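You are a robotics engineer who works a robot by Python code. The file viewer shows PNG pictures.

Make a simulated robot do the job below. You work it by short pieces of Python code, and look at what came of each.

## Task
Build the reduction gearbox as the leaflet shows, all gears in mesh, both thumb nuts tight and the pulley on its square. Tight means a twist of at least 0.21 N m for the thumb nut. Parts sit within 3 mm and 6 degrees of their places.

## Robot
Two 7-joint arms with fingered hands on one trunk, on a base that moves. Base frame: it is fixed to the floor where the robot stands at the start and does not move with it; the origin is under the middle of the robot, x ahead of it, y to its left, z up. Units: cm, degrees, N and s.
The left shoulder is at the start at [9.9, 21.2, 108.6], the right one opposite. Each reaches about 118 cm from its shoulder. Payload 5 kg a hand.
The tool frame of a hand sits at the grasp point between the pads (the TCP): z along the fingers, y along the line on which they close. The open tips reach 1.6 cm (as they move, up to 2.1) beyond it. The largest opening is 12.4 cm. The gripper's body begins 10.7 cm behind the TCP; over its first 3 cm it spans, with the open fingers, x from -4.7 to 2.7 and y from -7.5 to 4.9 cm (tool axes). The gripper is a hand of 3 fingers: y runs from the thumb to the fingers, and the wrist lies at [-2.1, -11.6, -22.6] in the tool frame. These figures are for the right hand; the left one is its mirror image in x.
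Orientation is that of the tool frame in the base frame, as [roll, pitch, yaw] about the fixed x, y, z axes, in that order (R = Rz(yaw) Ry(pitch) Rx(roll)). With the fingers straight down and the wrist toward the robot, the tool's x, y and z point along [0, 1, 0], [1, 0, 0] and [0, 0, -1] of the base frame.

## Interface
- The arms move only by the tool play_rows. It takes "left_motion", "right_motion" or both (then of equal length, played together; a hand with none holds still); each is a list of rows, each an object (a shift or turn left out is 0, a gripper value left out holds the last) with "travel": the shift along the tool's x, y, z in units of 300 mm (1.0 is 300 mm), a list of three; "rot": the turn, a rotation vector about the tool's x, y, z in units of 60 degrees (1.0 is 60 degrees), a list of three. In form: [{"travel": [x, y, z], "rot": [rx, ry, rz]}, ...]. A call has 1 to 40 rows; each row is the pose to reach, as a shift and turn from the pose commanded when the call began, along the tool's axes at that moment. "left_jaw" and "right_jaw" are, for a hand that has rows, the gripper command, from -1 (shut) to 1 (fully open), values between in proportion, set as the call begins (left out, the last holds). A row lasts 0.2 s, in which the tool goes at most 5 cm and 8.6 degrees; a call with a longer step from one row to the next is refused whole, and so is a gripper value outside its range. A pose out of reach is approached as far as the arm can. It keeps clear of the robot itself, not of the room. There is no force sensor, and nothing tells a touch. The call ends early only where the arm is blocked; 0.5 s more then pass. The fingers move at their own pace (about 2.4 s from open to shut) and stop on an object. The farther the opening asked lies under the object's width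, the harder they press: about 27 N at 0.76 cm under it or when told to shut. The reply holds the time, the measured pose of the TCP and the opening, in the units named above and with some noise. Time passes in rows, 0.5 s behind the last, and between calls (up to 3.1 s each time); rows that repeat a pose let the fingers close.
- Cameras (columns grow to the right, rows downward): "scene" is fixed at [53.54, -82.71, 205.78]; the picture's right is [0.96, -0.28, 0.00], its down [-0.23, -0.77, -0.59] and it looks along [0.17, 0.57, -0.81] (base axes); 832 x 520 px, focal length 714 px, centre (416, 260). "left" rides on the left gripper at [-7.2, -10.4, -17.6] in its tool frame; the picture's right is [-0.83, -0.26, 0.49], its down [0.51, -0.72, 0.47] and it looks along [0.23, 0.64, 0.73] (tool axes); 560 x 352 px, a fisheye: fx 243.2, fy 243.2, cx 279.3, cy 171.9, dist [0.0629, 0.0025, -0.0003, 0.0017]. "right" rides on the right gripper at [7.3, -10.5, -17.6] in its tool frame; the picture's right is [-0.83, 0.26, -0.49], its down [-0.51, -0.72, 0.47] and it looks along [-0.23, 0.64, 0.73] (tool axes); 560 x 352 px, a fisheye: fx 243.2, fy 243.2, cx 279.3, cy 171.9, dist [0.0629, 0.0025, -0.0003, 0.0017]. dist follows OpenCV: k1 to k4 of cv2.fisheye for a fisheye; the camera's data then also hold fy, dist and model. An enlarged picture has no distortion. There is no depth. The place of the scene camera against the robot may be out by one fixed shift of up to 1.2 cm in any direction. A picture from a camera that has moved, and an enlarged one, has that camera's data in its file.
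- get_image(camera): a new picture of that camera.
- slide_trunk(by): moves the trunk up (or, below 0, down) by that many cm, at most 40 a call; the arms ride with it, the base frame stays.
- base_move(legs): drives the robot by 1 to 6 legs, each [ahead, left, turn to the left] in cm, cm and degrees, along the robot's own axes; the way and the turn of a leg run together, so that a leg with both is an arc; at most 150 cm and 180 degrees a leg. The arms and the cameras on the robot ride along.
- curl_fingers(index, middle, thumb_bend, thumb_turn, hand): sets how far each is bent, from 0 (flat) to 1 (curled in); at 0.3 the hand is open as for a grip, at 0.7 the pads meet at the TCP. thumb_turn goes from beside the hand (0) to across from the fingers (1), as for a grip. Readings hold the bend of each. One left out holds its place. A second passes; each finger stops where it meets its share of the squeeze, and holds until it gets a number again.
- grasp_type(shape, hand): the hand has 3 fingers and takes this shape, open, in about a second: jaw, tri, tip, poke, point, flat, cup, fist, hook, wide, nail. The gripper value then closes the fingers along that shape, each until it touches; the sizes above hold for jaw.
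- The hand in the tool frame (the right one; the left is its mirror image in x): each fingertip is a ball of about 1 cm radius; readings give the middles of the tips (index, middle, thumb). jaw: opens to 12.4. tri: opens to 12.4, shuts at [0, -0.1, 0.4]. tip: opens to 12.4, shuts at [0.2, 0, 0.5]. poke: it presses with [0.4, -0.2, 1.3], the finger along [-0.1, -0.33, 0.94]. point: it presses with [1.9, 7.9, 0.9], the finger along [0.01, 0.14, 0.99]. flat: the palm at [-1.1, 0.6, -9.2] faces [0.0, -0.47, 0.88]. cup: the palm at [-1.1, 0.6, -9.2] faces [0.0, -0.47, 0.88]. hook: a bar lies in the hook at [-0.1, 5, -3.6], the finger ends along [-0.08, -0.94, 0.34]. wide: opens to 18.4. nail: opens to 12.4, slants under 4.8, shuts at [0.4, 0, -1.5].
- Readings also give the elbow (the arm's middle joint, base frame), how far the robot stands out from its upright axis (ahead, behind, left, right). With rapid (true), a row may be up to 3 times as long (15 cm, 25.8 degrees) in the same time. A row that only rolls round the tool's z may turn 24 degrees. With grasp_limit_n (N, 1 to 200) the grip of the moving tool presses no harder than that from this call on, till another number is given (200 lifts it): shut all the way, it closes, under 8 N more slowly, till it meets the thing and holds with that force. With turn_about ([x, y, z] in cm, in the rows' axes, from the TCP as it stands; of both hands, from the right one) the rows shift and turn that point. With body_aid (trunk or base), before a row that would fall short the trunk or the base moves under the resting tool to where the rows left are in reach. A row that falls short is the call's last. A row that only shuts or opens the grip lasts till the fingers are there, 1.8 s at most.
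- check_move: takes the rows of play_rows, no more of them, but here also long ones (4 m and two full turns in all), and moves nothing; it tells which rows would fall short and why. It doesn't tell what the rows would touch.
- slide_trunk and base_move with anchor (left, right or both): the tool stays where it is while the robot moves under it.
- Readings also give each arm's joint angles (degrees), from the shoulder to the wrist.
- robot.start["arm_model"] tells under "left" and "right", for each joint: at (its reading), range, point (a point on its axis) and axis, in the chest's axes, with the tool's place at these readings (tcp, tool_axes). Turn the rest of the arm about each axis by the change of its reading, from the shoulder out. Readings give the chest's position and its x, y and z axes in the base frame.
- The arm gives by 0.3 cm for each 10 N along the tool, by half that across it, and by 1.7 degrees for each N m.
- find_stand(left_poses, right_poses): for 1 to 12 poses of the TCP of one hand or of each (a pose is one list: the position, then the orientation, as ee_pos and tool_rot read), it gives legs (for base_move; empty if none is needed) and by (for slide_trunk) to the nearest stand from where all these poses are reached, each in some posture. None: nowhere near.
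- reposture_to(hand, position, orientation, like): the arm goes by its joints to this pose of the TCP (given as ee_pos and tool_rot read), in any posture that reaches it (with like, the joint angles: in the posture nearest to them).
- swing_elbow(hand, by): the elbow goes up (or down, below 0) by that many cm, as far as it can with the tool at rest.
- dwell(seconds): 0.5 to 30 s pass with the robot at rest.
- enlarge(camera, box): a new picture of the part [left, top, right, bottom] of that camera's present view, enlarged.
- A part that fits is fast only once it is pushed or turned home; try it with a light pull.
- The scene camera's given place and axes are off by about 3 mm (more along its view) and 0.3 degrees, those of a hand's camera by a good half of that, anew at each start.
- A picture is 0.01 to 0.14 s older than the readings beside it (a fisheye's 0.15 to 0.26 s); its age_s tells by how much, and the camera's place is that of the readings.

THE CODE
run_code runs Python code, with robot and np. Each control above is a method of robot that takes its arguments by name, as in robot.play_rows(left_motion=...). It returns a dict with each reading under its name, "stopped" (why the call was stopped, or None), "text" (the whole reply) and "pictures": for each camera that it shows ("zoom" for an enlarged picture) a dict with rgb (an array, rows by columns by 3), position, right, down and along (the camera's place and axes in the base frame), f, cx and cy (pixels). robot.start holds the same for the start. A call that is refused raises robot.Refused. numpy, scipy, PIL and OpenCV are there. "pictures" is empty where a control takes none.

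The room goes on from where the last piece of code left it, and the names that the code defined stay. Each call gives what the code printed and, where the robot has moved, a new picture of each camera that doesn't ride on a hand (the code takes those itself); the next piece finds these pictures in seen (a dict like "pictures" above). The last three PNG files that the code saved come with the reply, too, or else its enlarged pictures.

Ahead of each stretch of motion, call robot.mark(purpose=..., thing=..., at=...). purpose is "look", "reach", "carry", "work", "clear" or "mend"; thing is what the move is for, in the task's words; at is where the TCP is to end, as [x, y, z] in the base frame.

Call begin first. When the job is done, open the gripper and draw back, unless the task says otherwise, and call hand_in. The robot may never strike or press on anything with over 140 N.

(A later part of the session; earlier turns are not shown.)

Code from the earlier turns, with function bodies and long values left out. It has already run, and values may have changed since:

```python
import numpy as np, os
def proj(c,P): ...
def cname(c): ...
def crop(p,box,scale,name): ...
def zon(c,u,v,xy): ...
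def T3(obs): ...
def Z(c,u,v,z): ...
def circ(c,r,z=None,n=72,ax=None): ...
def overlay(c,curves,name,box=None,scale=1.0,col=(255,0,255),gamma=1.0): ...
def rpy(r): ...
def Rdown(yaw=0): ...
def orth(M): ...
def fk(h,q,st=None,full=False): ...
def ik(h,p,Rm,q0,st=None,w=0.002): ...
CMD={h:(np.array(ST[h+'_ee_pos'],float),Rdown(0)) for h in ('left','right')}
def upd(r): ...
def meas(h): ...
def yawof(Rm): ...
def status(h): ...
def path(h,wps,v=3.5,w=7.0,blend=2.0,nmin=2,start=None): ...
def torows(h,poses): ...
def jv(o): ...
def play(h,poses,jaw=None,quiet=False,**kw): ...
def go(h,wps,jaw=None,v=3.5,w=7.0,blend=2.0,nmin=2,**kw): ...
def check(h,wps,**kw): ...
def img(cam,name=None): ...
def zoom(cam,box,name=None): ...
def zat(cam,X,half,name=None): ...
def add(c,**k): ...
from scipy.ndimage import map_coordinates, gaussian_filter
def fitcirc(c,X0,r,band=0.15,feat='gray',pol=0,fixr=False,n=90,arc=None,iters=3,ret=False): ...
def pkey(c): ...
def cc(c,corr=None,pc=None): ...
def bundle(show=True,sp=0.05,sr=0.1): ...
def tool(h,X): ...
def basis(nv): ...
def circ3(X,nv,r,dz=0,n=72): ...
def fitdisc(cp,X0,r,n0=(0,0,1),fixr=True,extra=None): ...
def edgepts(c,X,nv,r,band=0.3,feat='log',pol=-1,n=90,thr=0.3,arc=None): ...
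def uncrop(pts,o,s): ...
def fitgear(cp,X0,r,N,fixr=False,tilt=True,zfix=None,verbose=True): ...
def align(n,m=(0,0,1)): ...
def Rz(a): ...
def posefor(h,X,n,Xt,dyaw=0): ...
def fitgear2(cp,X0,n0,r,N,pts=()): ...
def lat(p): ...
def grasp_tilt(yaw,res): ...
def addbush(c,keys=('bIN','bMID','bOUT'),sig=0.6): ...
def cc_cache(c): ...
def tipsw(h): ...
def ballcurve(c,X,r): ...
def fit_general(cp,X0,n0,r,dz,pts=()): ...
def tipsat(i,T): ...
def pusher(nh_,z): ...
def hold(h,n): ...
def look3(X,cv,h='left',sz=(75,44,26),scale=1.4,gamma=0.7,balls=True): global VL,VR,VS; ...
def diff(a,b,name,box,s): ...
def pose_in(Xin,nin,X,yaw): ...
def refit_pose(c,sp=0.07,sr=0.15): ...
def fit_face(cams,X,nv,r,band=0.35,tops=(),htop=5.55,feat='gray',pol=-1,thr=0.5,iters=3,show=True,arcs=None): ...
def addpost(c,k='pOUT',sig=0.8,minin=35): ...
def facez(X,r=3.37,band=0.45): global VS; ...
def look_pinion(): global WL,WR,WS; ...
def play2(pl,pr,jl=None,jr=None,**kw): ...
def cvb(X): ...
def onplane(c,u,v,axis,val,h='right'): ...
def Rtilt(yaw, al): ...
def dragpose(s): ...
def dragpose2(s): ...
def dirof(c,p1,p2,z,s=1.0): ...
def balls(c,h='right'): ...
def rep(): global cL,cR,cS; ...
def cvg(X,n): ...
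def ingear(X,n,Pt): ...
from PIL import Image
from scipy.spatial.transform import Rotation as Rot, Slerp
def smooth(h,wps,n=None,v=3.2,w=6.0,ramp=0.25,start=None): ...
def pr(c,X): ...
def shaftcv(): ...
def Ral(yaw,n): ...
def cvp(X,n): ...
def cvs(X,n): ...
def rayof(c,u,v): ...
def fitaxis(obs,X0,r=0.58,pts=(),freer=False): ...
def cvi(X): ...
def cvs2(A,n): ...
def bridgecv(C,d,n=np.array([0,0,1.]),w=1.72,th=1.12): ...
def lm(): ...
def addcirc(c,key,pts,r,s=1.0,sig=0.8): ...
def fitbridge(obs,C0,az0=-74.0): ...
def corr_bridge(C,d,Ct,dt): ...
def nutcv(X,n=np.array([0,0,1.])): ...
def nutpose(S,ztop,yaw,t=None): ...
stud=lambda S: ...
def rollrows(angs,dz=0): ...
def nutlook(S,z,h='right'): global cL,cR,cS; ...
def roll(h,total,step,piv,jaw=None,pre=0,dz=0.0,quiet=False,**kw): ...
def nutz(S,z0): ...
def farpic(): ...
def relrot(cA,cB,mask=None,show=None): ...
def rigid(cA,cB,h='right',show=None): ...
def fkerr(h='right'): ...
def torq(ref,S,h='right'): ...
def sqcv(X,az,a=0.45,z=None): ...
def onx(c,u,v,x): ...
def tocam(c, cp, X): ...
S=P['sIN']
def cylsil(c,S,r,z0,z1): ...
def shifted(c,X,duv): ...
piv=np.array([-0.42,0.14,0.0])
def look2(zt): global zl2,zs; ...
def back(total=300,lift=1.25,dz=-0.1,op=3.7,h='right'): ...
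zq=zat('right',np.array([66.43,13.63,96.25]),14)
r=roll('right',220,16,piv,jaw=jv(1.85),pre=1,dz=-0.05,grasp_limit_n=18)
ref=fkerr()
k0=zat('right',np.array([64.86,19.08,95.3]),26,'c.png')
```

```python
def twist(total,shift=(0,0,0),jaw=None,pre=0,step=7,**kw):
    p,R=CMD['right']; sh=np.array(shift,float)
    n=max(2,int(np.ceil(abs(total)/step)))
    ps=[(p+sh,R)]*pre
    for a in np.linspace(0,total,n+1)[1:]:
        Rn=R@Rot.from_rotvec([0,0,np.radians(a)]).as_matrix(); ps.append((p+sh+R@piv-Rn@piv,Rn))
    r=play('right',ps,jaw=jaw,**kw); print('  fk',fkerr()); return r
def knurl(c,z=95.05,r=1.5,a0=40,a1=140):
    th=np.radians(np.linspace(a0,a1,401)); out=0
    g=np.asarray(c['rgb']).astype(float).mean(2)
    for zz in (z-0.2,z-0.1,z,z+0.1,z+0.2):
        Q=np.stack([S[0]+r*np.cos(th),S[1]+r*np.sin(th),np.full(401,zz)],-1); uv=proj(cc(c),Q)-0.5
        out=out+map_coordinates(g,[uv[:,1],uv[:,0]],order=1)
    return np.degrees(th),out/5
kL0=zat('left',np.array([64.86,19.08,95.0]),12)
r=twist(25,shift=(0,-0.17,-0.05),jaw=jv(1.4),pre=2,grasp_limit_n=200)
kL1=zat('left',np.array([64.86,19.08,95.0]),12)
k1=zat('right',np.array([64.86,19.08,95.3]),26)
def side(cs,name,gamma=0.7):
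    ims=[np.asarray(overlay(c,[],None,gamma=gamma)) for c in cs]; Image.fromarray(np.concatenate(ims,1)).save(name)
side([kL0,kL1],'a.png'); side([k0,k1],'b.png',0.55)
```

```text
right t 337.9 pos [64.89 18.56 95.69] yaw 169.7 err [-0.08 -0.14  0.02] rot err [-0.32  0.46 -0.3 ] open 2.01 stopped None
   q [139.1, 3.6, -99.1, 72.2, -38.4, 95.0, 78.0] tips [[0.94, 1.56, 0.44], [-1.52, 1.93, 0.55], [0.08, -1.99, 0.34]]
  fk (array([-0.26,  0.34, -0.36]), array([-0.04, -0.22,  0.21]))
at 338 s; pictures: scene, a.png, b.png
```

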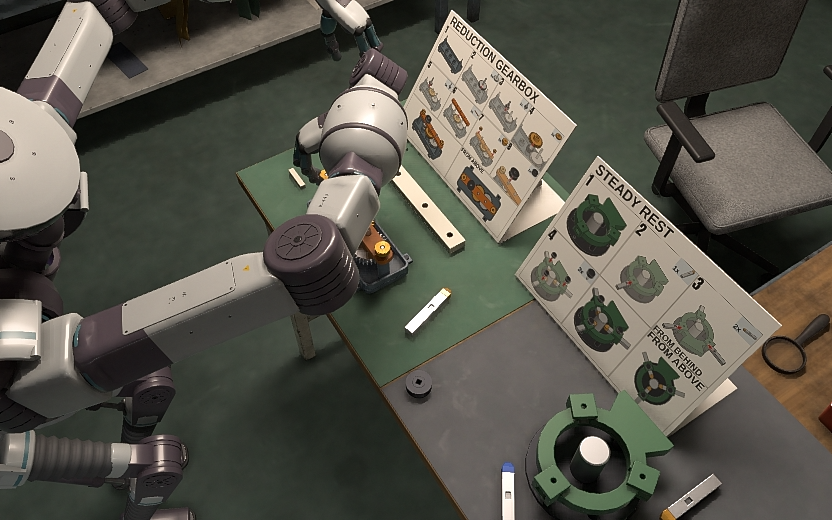

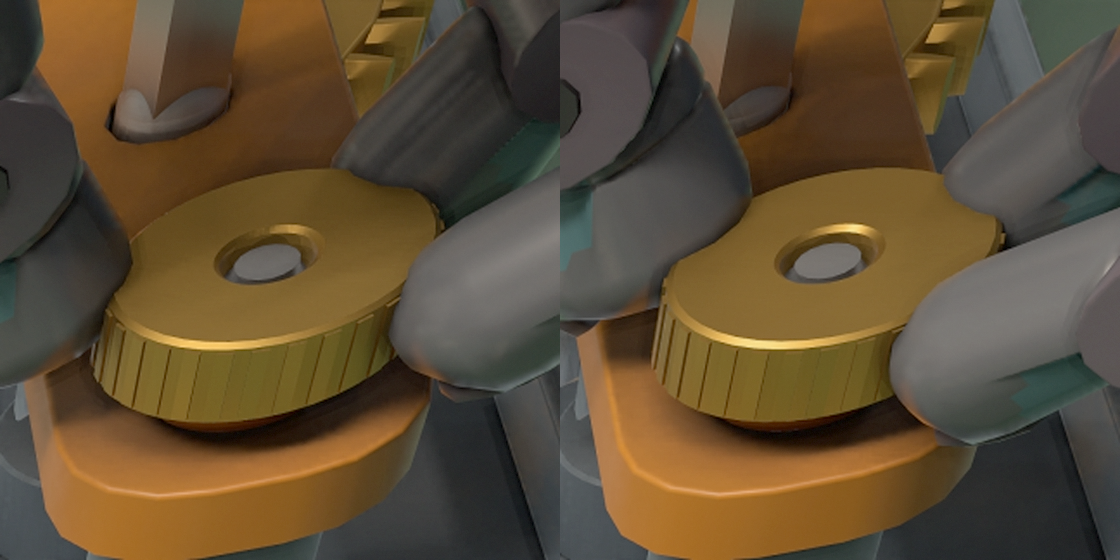

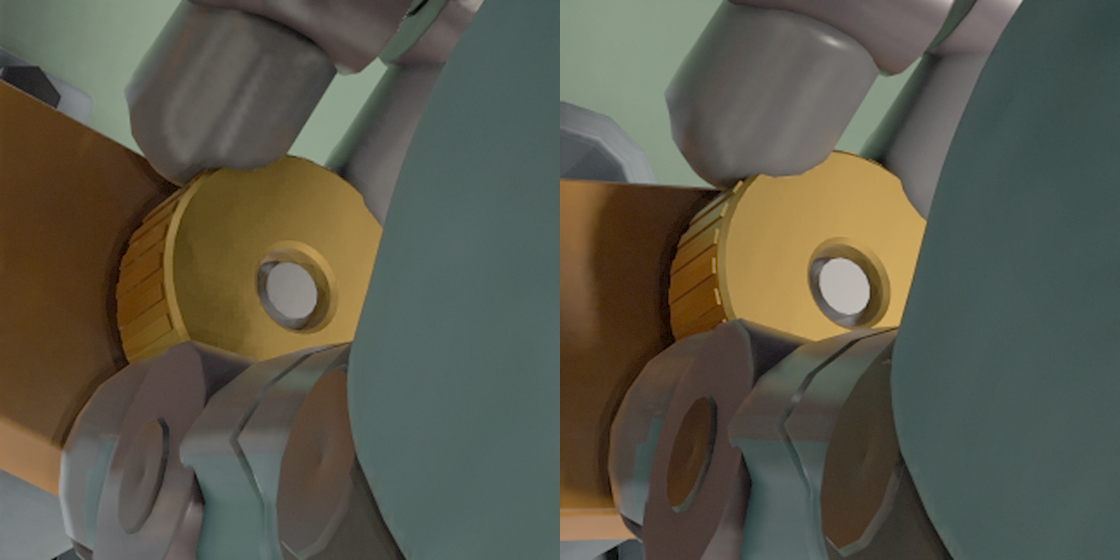

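```python
def kprof(c,a0=25,a1=115):
    X,r_,n=fitcirc(c,np.array([64.93,19.12,95.6]),0.52,band=0.15,fixr=False)
    th=np.radians(np.linspace(a0,a1,361)); out=0
    g=np.asarray(c['rgb']).astype(float).mean(2)
    for zz in (94.8,94.9,95.0,95.1,95.2,95.3):
        Q=np.stack([X[0]+1.5*np.cos(th),X[1]+1.5*np.sin(th),np.full(361,zz)],-1); uv=proj(cc(c),Q)-0.5
        out=out+map_coordinates(g,[uv[:,1],uv[:,0]],order=1)
    out=out/6; d=gaussian_filter(out,12)-gaussian_filter(out,1.5)
    pk=[round(float(np.degrees(th[i])),1) for i in range(3,358) if d[i]==d[max(0,i-15):i+16].max() and d[i]>2]
    return X.round(2),round(float(r_),2),n,pk
print(kprof(kL0)); print(kprof(kL1))
```

```text
(array([64.98, 19.16, 95.6 ]), 0.46, 58, [29.5, 41.0, 52.8, 64.8, 76.8, 89.0, 107.0])
(array([64.97, 19.13, 95.6 ]), 0.44, 60, [34.2, 45.2, 56.8, 68.8, 80.8, 98.5, 111.0])
at 338 s; pictures: none, as the robot has not moved
```

```python
r=twist(12,shift=(0,0,0),step=5)
kL2=zat('left',np.array([64.86,19.08,95.0]),12); k2=zat('right',np.array([64.86,19.08,95.3]),26)
print(kprof(kL2,15,105))
side([kL1,kL2],'a.png'); side([k1,k2],'b.png',0.55)
```

```text
right t 338.8 pos [64.72 18.65 95.68] yaw 158.0 err [-0.16 -0.05  0.01] rot err [ 0.04  0.09 -0.  ] open 2.04 stopped None
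   q [139.6, 6.7, -99.5, 76.0, -37.6, 87.0, 87.3] tips [[0.94, 1.56, 0.44], [-1.46, 2.01, 0.6], [0.08, -1.99, 0.34]]
  fk (array([ 0.02,  0.03, -0.06]), array([-0.1 , -0.19,  0.13]))
(array([64.93, 19.11, 95.6 ]), 0.5, 72, [19.5, 32.0, 44.2, 56.5, 68.5, 80.8, 93.8])
at 339 s; pictures: scene, a.png, b.png
```

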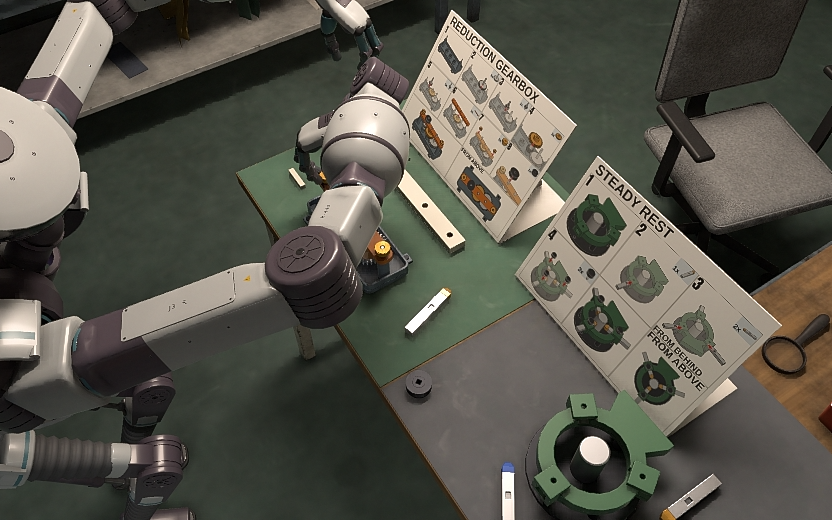

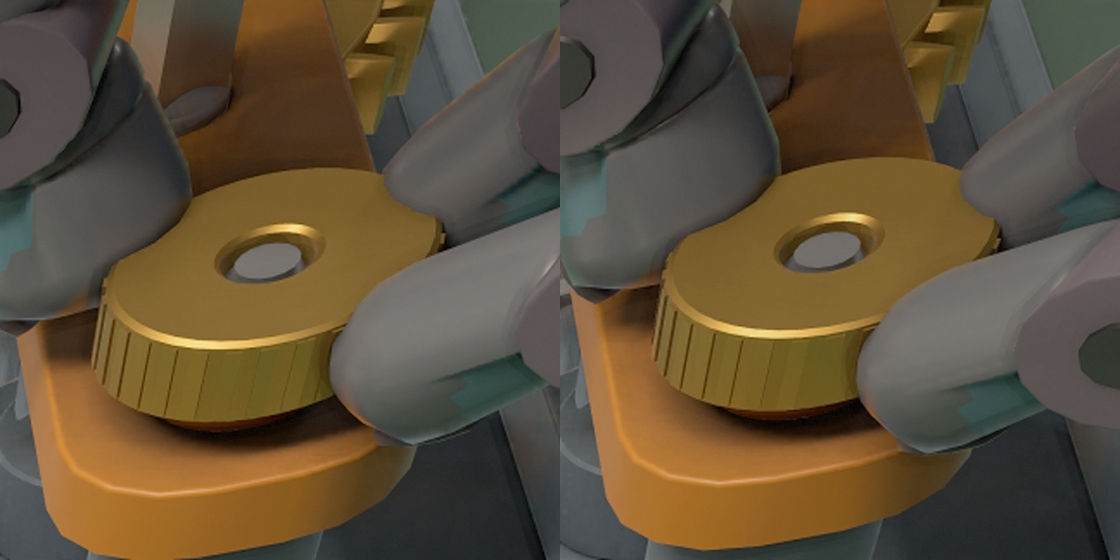

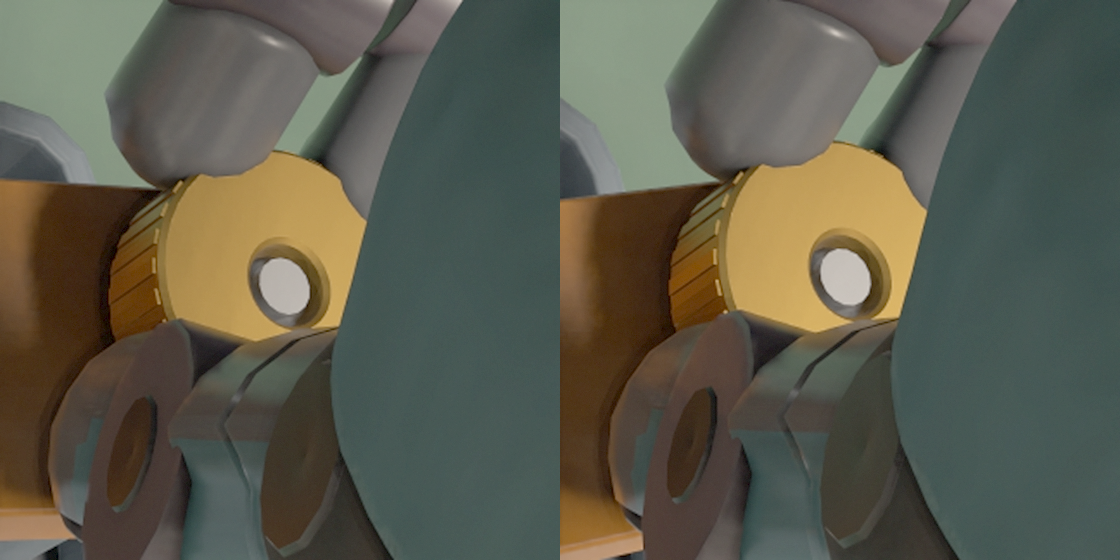

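```python
r=twist(8,step=4)
kL3=zat('left',np.array([64.86,19.08,95.0]),12); k3=zat('right',np.array([64.86,19.08,95.3]),26)
print(kprof(kL3,15,100))
side([kL2,kL3],'a.png'); side([k2,k3],'b.png',0.55)
```

```text
right t 339.7 pos [64.7  18.52 95.71] yaw 149.9 err [-0.12 -0.18  0.04] rot err [ 0.05  0.09 -0.1 ] open 2.03 stopped None
   q [140.1, 8.8, -100.0, 78.7, -37.3, 81.4, 93.7] tips [[0.94, 1.56, 0.44], [-1.46, 2.01, 0.6], [0.08, -1.99, 0.34]]
  fk (array([ 0.14,  0.09, -0.12]), array([-0.12, -0.15,  0.13]))
(array([64.97, 19.13, 95.6 ]), 0.45, 59, [24.4, 36.0, 47.8, 59.9, 71.9, 83.9, 97.4])
at 340 s; pictures: scene, a.png, b.png
```

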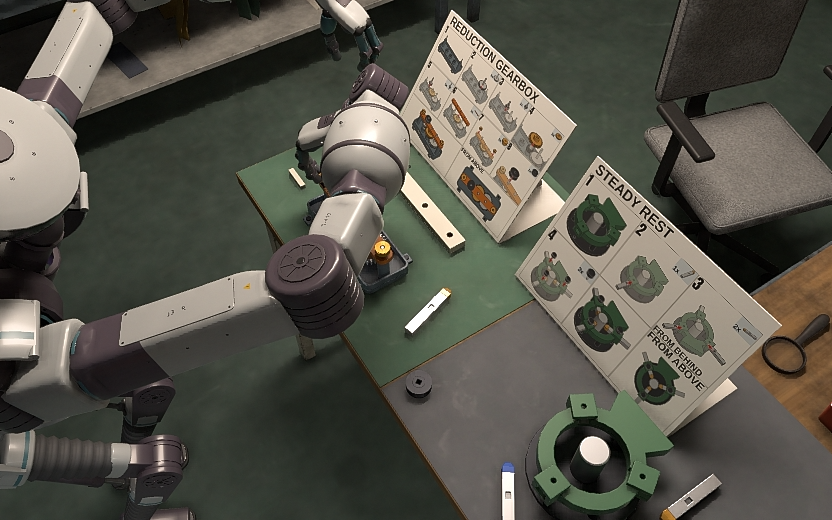

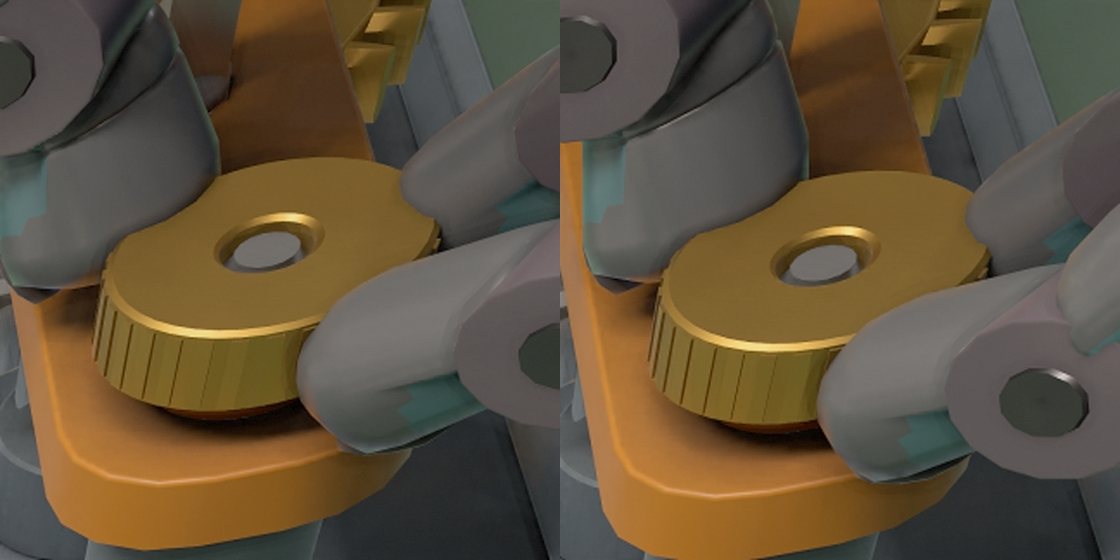

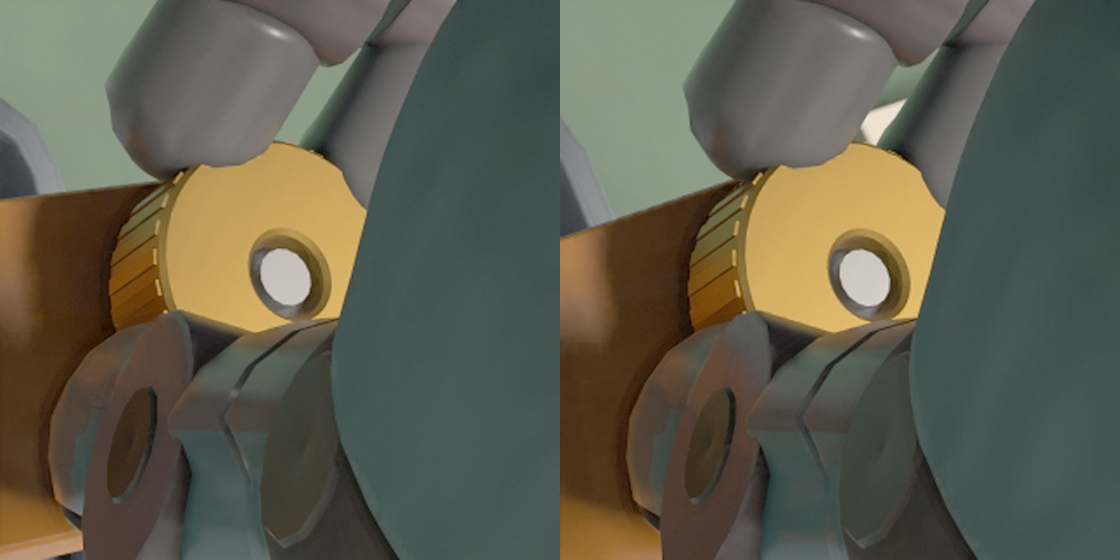

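```python
r=twist(20,step=6)
kL4=zat('left',np.array([64.86,19.08,95.0]),12); k4=zat('right',np.array([64.86,19.08,95.3]),26)
print(kprof(kL4,15,85))
side([kL3,kL4],'a.png'); side([k3,k4],'b.png',0.55)
```

```text
right t 341.1 pos [64.56 18.65 95.61] yaw 129.8 err [-0.11 -0.11 -0.06] rot err [-0.09  0.58 -0.2 ] open 2.01 stopped None
   q [142.5, 13.4, -102.5, 85.8, -37.9, 67.1, 110.6] tips [[0.83, 1.53, 0.5], [-1.61, 1.94, 0.51], [0.08, -1.99, 0.34]]
  fk (array([-0.08,  0.58, -0.26]), array([-0.18, -0.13,  0.1 ]))
(array([65.04, 19.21, 95.6 ]), 0.44, 58, [22.2, 31.1, 41.8, 53.1, 64.8, 73.3])
at 341 s; pictures: scene, a.png, b.png
```

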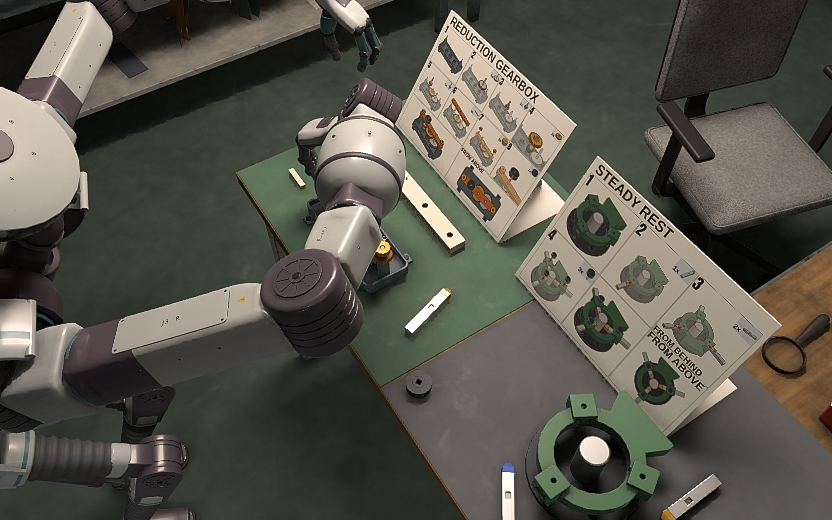

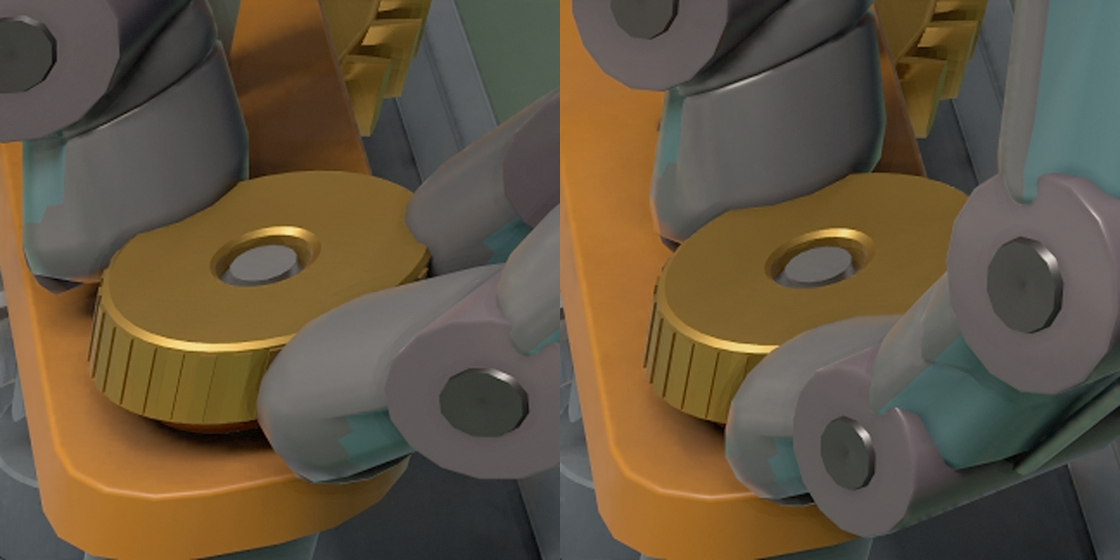

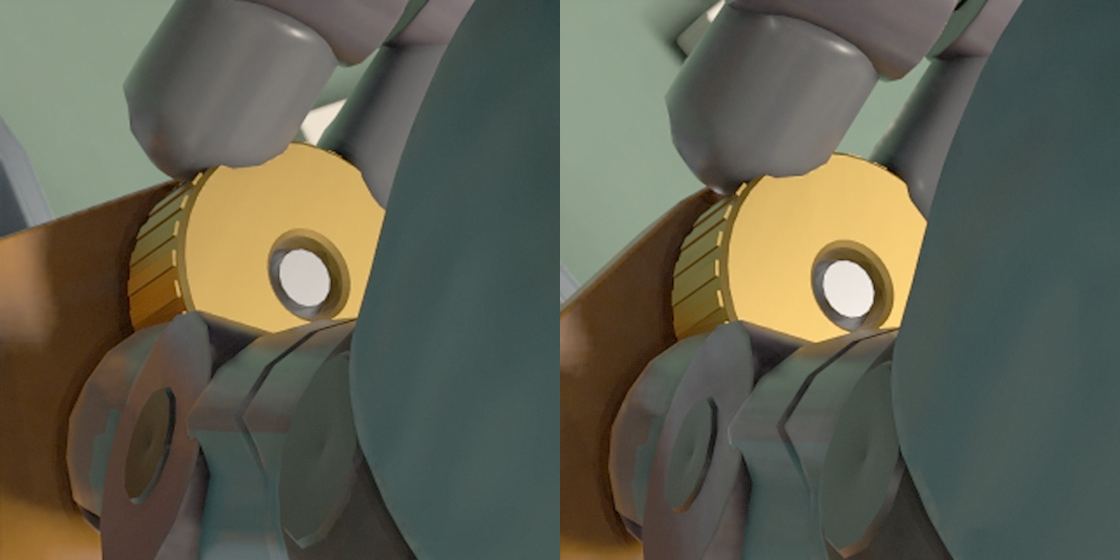

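```python
p,R=CMD['right']; ps=[]
for a in (10,20,30,40,50):
    Rn=R@Rot.from_rotvec([0,0,np.radians(a)]).as_matrix(); ps.append((p+R@piv-Rn@piv,Rn))
print(robot.check_move(right_motion=torows('right',ps))['text'])
r=twist(20,step=6)
kL5=zat('left',np.array([64.86,19.08,95.0]),12); k5=zat('right',np.array([64.86,19.08,95.3]),26)
print(kprof(kL5,10,70))
side([kL4,kL5],'a.png'); side([k4,k5],'b.png',0.55)
```

```text
every row is in reach
right fingertips at the last pose, as now bent (base frame): [[64.0, 20.6, 95.2], [66.5, 20.6, 95.2], [64.1, 17.0, 95.4]]
right t 342.3 pos [64.3  18.9  95.87] yaw 110.1 err [-0.26  0.04  0.2 ] rot err [0.08 0.67 0.1 ] open 2.0 stopped None
   q [147.2, 16.6, -107.4, 93.5, -40.5, 51.8, 128.9] tips [[0.87, 1.49, 0.36], [-1.61, 1.94, 0.51], [-0.11, -2.1, 0.28]]
  fk (array([0.1 , 0.65, 0.13]), array([-0.37, -0.04,  0.  ]))
(array([64.79, 19.15, 95.6 ]), 0.51, 44, [12.2, 25.0, 35.3, 48.0, 58.0])
at 342 s; pictures: scene, a.png, b.png
```

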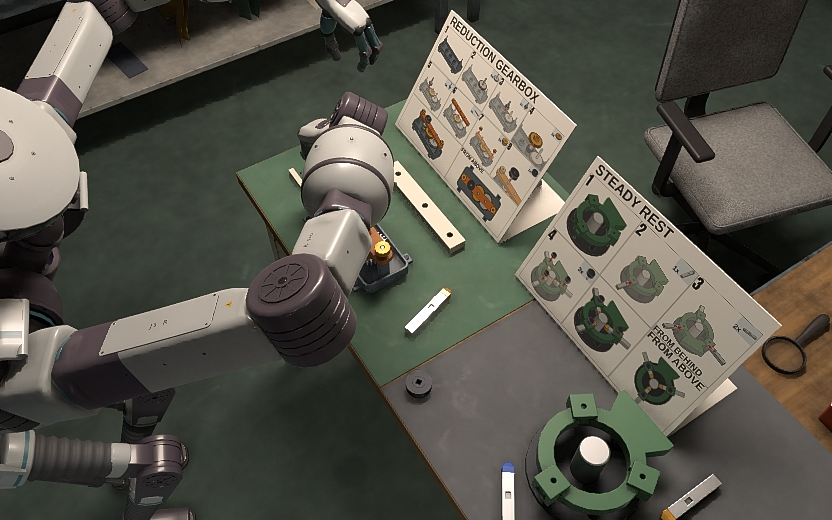

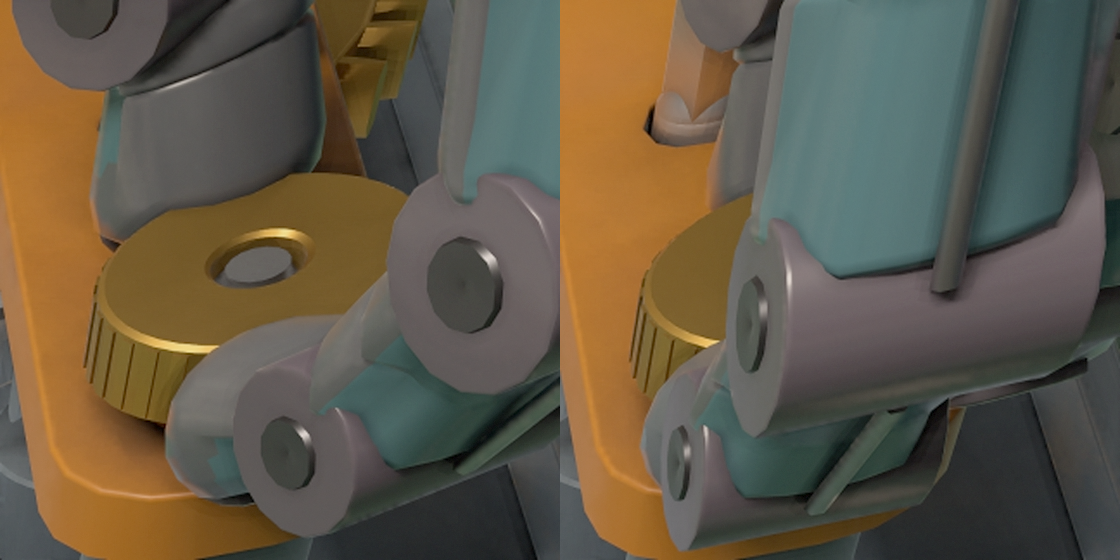

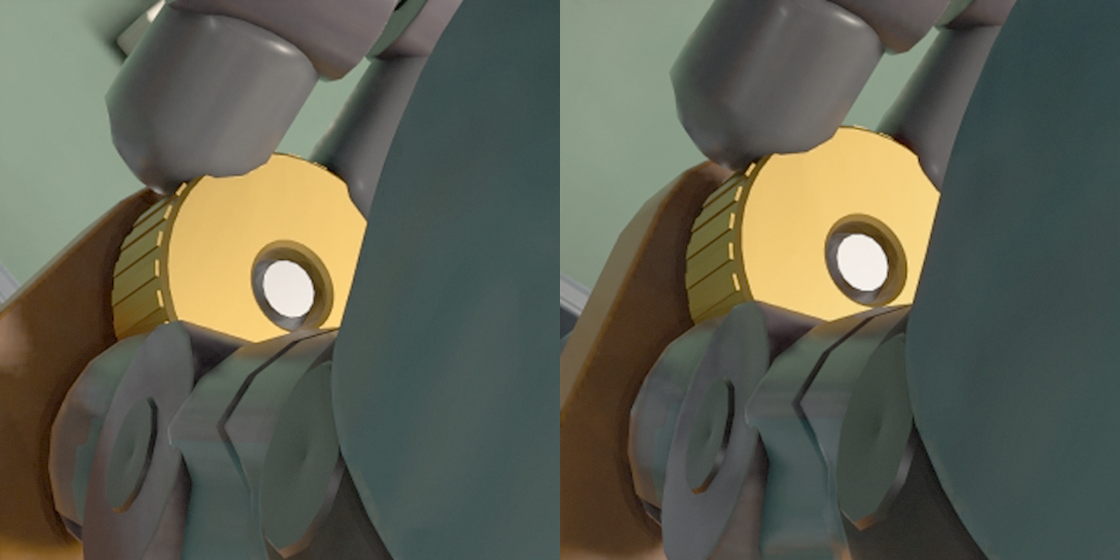

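```python
r=twist(16,shift=(-0.15,0,-0.03),step=4)
kL6=zat('left',np.array([64.86,19.08,95.0]),12); k6=zat('right',np.array([64.86,19.08,95.3]),26)
side([kL5,kL6],'a.png'); side([k5,k6],'b.png',0.55)
```

```text
right t 343.6 pos [64.33 19.05 95.61] yaw 93.9 err [-0.02  0.08 -0.03] rot err [ 0.19  0.21 -0.1 ] open 2.0 stopped None
   q [154.0, 17.0, -114.3, 99.6, -43.9, 38.7, 146.3] tips [[0.87, 1.49, 0.36], [-1.73, 2.12, 0.59], [-0.31, -2.04, 0.34]]
  fk (array([0.17, 0.09, 0.02]), array([-0.16,  0.03,  0.09]))
at 344 s; pictures: scene, a.png, b.png
```

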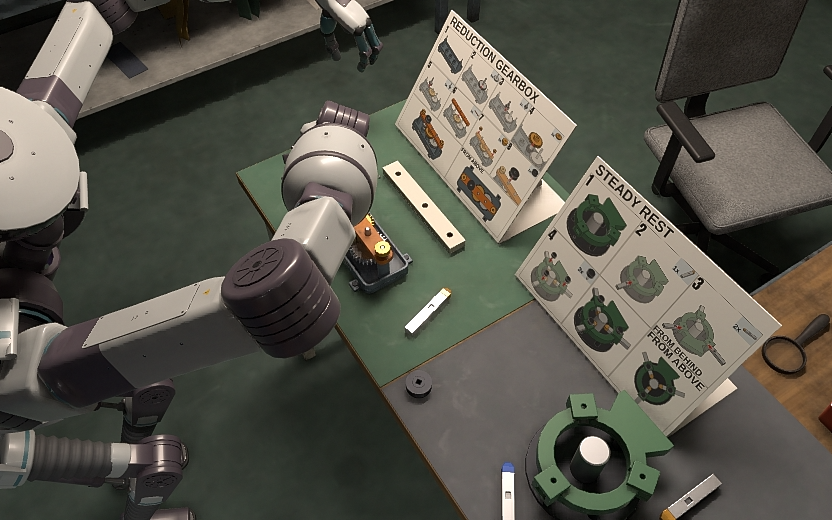

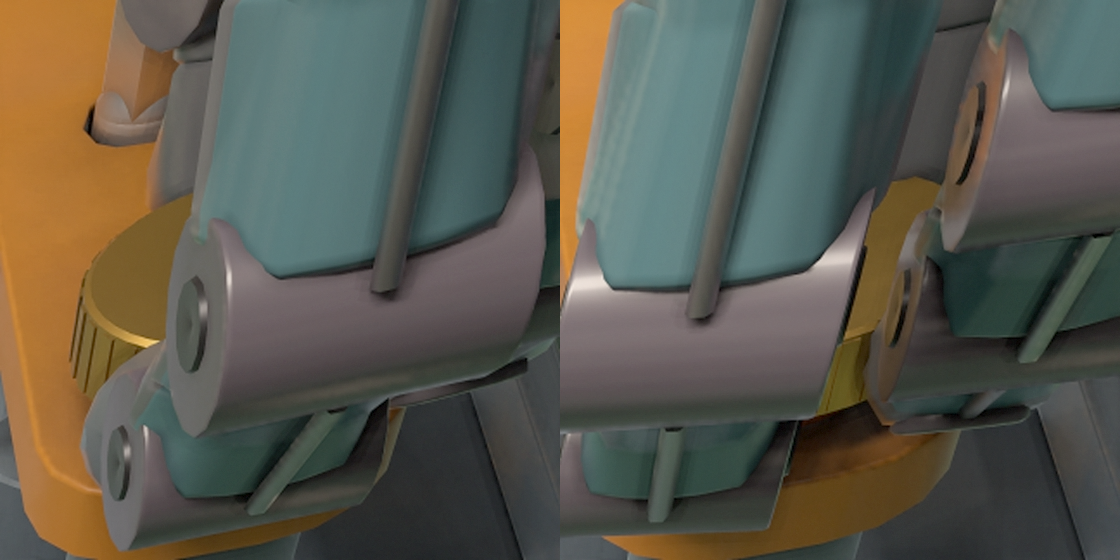

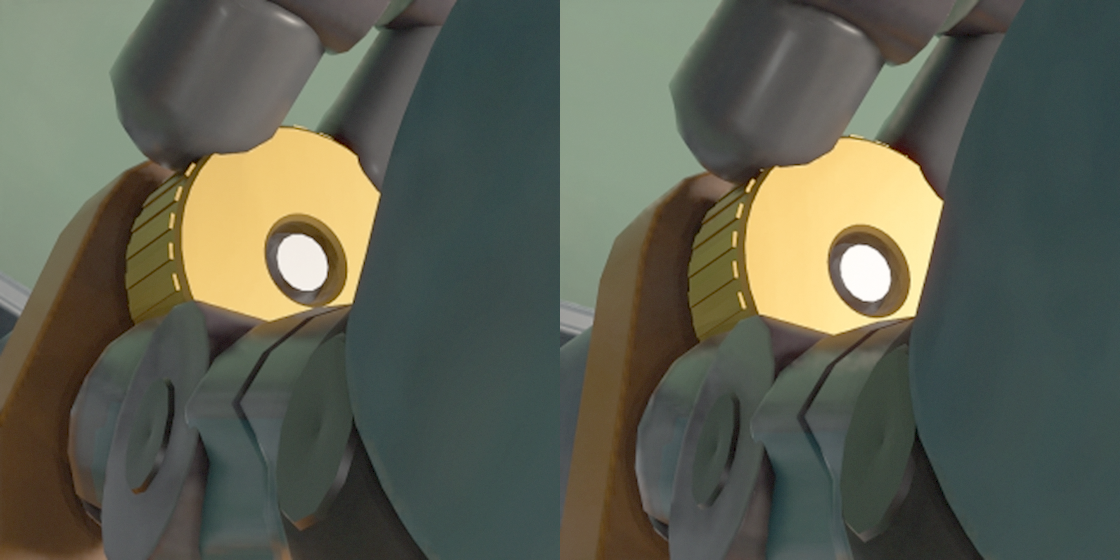

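```python
p,R=CMD['right']; pv=p+R@piv; print('pivot',pv)
tgt=np.array([64.87,19.14,95.56])
A=[0,2,9,17,39,61,83,91,97,100]; F=[0,0.1,0.4,0.6,0.6,0.6,0.6,0.8,0.95,1]; L=[0,0.1,0.3,0.4,0.4,0.4,0.4,0.25,0.1,0]
d=R.T@(tgt-pv)
rows=[{'travel':[float(x) for x in (d*f_+np.array([0,0,-l]))/30.0],'rot':[0,0,-a/60.0]} for a,f_,l in zip(A,F,L)]
r=robot.play_rows(right_motion=rows,right_jaw=jv(3.6),turn_about=[float(x) for x in piv]); upd(r)
Rn=R@Rot.from_rotvec([0,0,np.radians(-100)]).as_matrix(); CMD['right']=(tgt-Rn@piv,Rn); status('right')
ref=fkerr(); print(ref)
kL7=zat('left',np.array([64.86,19.08,95.0]),12); k7=zat('right',np.array([64.86,19.08,95.3]),26)
print(kprof(kL7))
side([kL7,k7],'a.png')
```

```text
pivot [64.76 19.14 95.64]
right t 347.0 pos [65.21 18.77 95.62] yaw -165.9 err [0.1  0.   0.06] rot err [0.02 0.32 0.1 ] open 3.82 stopped None
   q [137.9, -1.7, -97.5, 67.8, -44.5, 108.5, 58.8] tips [[0.83, 2.85, 0.43], [-1.57, 2.78, 0.53], [-0.02, -2.93, 0.26]]
(array([-0.02,  0.26,  0.09]), array([-0.01,  0.  , -0.03]))
(array([64.99, 19.18, 95.6 ]), 0.44, 53, [26.5, 37.0, 48.2, 60.0, 71.8, 83.8, 114.2])
at 347 s; pictures: scene, a.png
```

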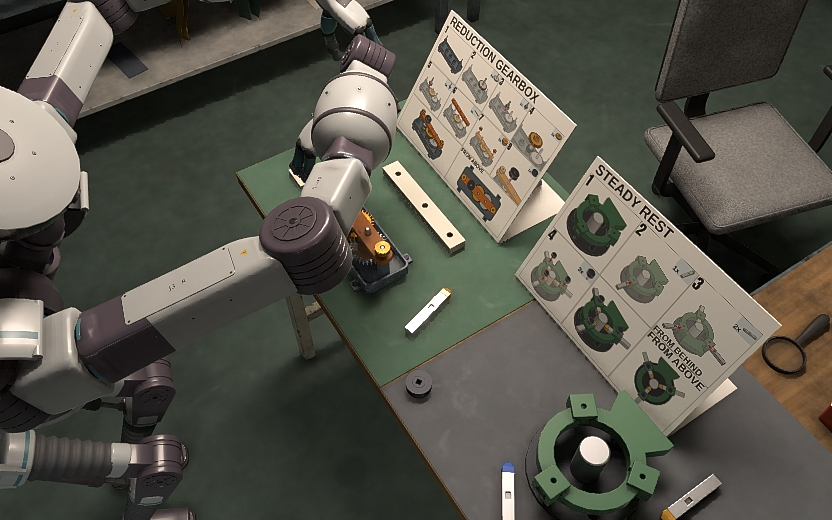

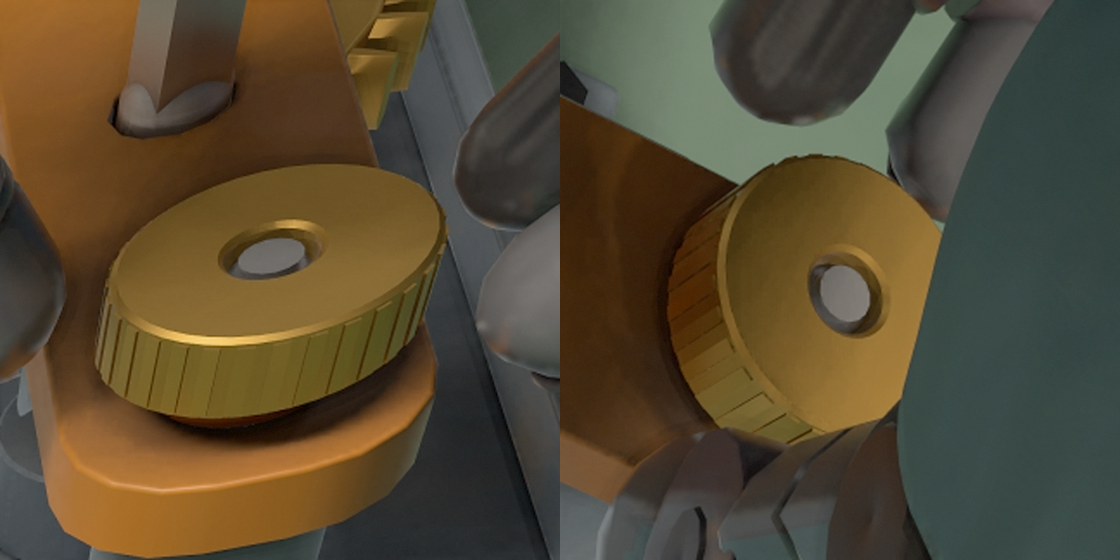

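```python
r=twist(18,jaw=jv(1.3),pre=3,step=5,grasp_limit_n=200)
torq(ref,S)
kL8=zat('left',np.array([64.86,19.08,95.0]),12); k8=zat('right',np.array([64.86,19.08,95.3]),26)
print(kprof(kL8))
side([kL7,kL8],'a.png'); side([k7,k8],'b.png',0.55)
```

```text
right t 349.6 pos [64.99 18.42 95.56] yaw 175.9 err [ 0.01 -0.29  0.  ] rot err [ 0.09 -0.21 -0.1 ] open 2.04 stopped None
   q [137.9, 2.4, -97.5, 71.2, -41.1, 98.9, 73.7] tips [[0.88, 1.43, 0.35], [-1.54, 2.17, 0.43], [-0.14, -1.98, 0.25]]
  fk (array([-0.09, -0.16,  0.04]), array([ 0.03, -0.22, -0.06]))
   yaw lag -0.05  shift(tool) [ 0.22 -0.06  0.03]  T -0.038 tips [[0.88, 1.43, 0.35], [-1.54, 2.17, 0.43], [-0.14, -1.98, 0.25]] open 2.04
(array([65.01, 19.18, 95.6 ]), 0.43, 53, [31.5, 42.5, 53.8, 65.8, 77.5, 89.8])
at 350 s; pictures: scene, a.png, b.png
```

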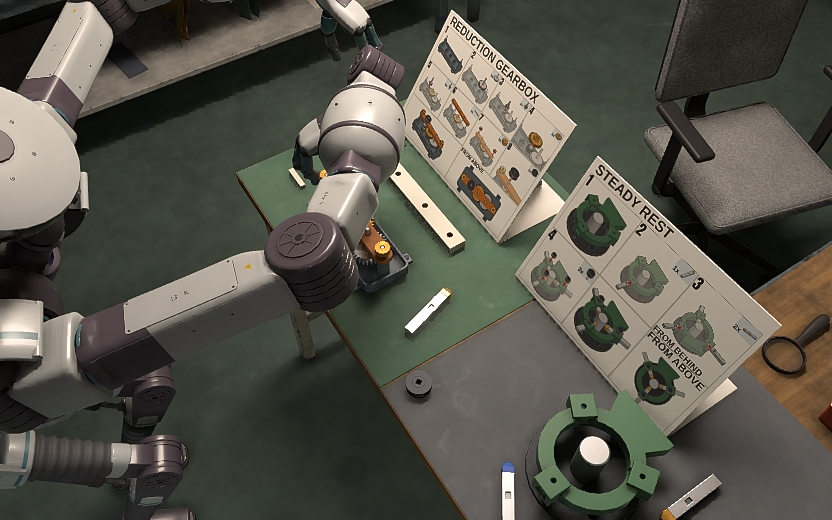

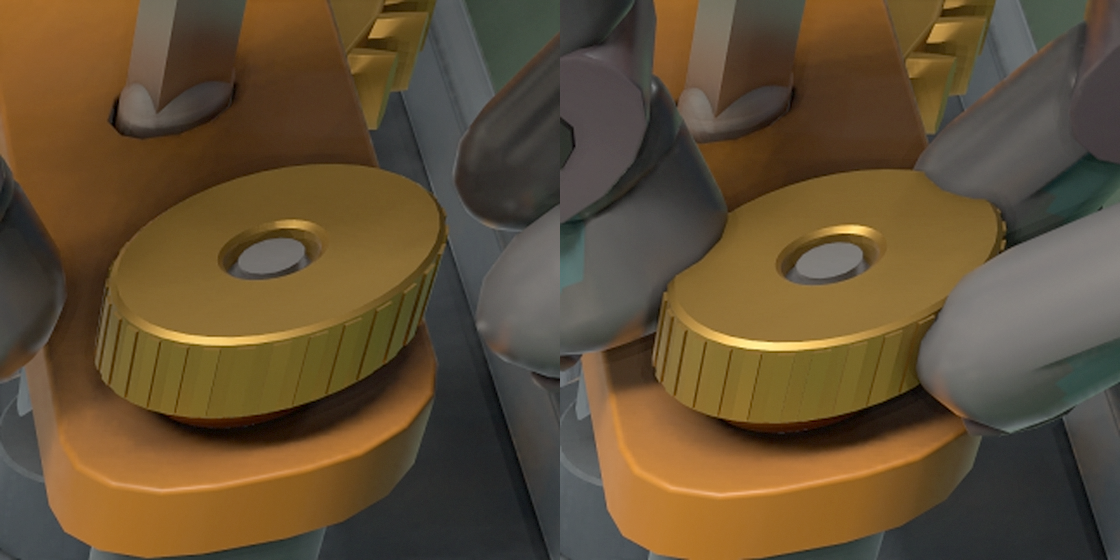

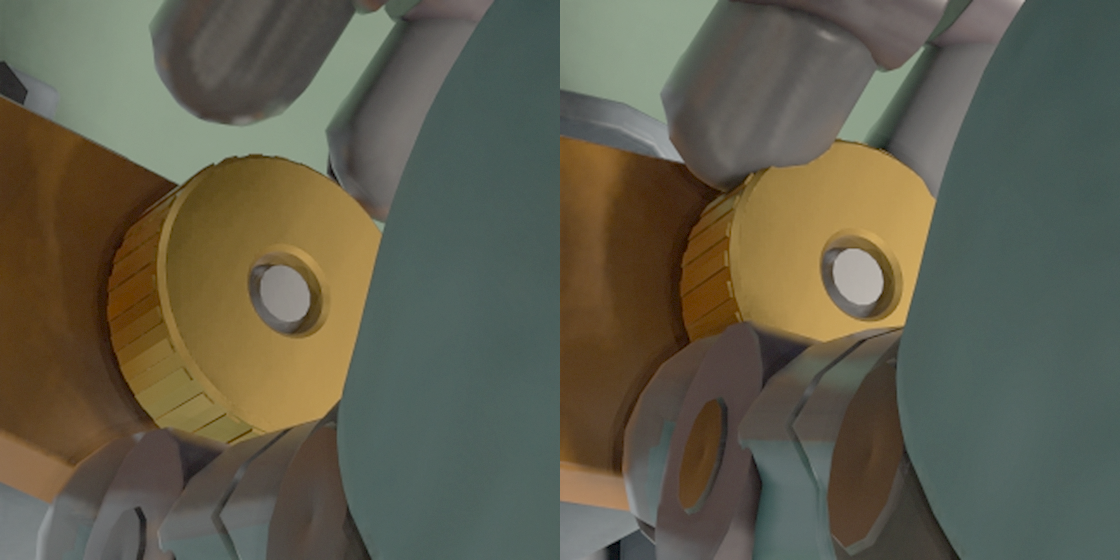

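```python
def phase(c,a0=45,a1=92):
    pk=np.array(kprof(c,a0,a1)[3]); z=np.exp(2j*np.pi*pk/12).mean(); return (np.angle(z)*12/2/np.pi)%12,pk
ph0=phase(kL8)[0]; hist=[]
for k in range(2):
    r=twist(8,step=4,quiet=True); T=torq(ref,S)
    c=zat('left',np.array([64.86,19.08,95.0]),12); ph1,pk=phase(c); dphi=(ph0-ph1+2)%12-2; ph0=ph1
    print('  nut turned %.1f'%dphi,pk); hist.append(c)
    if dphi<1.5: break
k9=zat('right',np.array([64.86,19.08,95.3]),26)
side([kL8,hist[-1]],'a.png'); side([k8,k9],'b.png',0.55)
```

```text
fk (array([-0.33,  0.12,  0.2 ]), array([ 0.06, -0.36, -0.08]))
   yaw lag 0.11  shift(tool) [ 0.34 -0.14  0.05]  T 0.068 tips [[0.88, 1.43, 0.35], [-1.54, 2.17, 0.43], [-0.14, -1.98, 0.25]] open 2.0
  nut turned 6.0 [48.  59.8 71.6 83.6]
  fk (array([0.04, 0.06, 0.6 ]), array([-0.01, -0.37, -0.04]))
   yaw lag 0.51  shift(tool) [ 0.35 -0.12  0.02]  T 0.297 tips [[0.74, 1.42, 0.28], [-1.61, 2.19, 0.53], [-0.14, -1.98, 0.25]] open 2.09
  nut turned 6.1 [53.6 65.4 70.2 77.1 89.1]
at 351 s; pictures: scene, a.png, b.png
```

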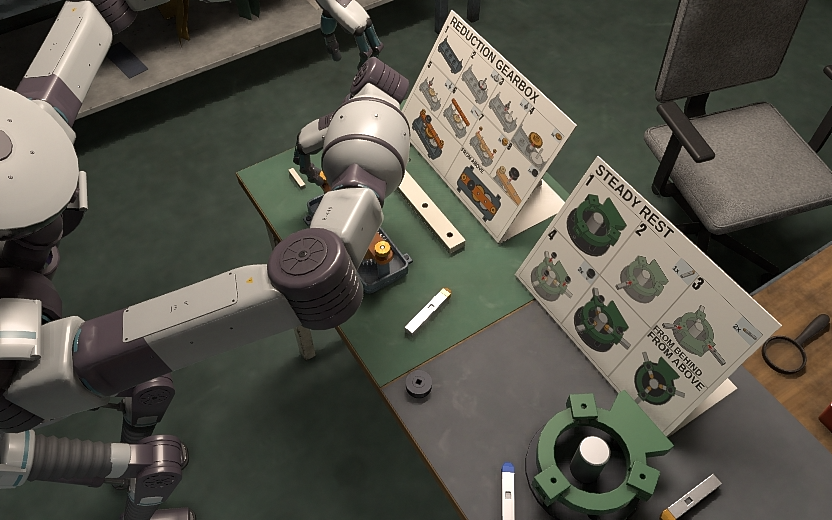

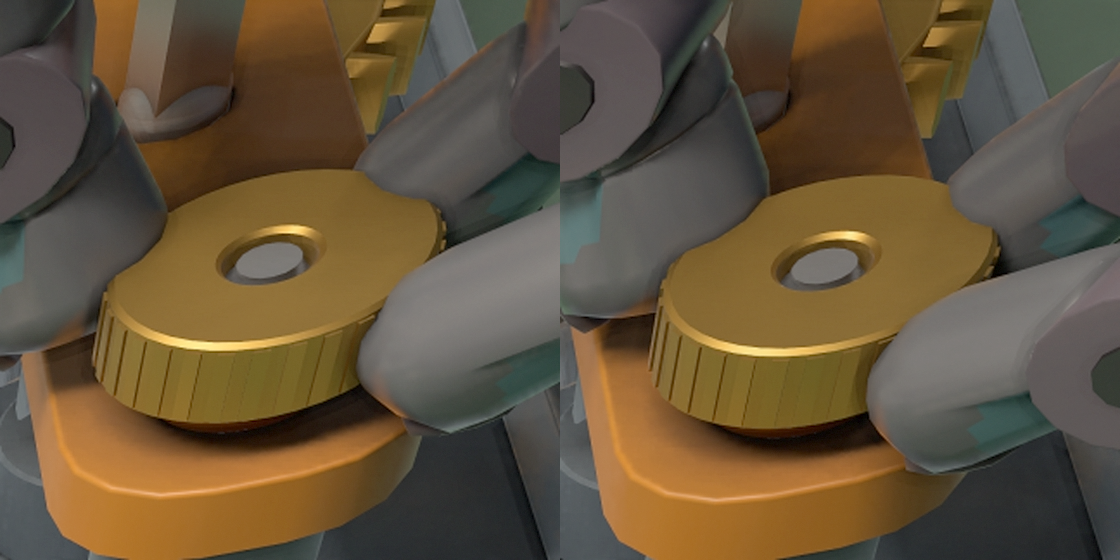

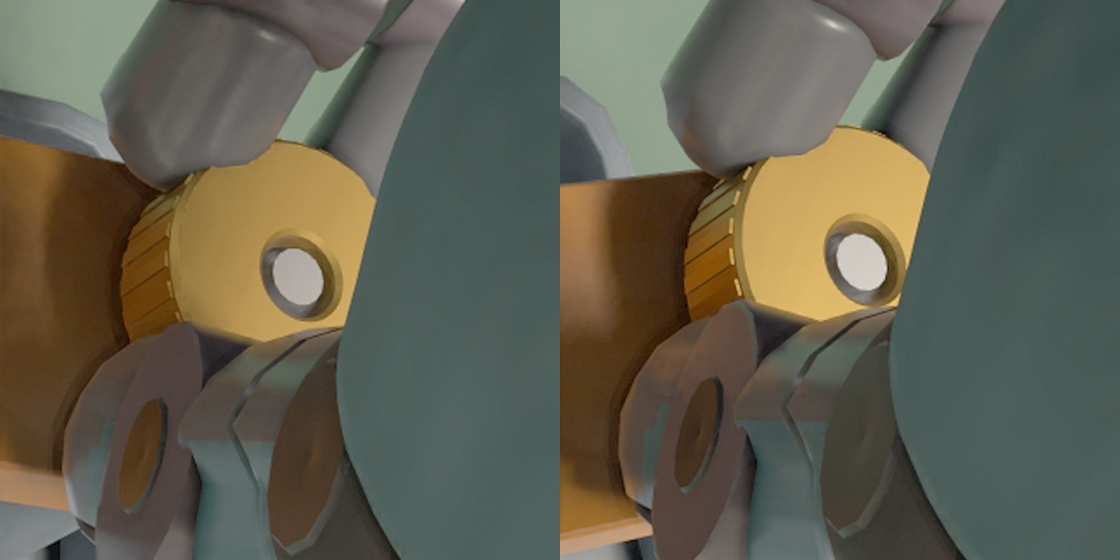

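```python
for k in range(3):
    sh=CMD['right'][1]@np.array([0.12 if k==0 else 0.05,0,0])
    r=twist(8,shift=sh,step=4,quiet=True); T=torq(ref,S)
    c=zat('left',np.array([64.86,19.08,95.0]),12); ph1,pk=phase(c,35,80); dphi=(ph0-ph1+2)%12-2; ph0=ph1
    print('  nut turned %.1f'%dphi,pk); hist.append(c)
    if dphi<1.5: break
k10=zat('right',np.array([64.86,19.08,95.3]),26)
side([hist[1],hist[-1]],'a.png'); side([k9,k10],'b.png',0.55); status('right')
```

```text
fk (array([0.05, 0.34, 0.31]), array([-0.23, -0.35, -0.07]))
   yaw lag 0.22  shift(tool) [0.42 0.03 0.05]  T 0.080 tips [[0.96, 1.33, 0.32], [-1.61, 2.19, 0.53], [0.56, -1.57, 0.19]] open 2.06
  nut turned 1.3 [40.9 52.4 64.  75.9]
right t 352.3 pos [64.64 18.2  95.5 ] yaw 152.3 err [-0.12 -0.39 -0.06] rot err [0.01 0.22 0.3 ] open 2.06 stopped None
   q [138.4, 8.6, -98.6, 78.2, -38.8, 83.6, 92.5] tips [[0.96, 1.33, 0.32], [-1.61, 2.19, 0.53], [0.56, -1.57, 0.19]]
at 352 s; pictures: scene, a.png, b.png
```

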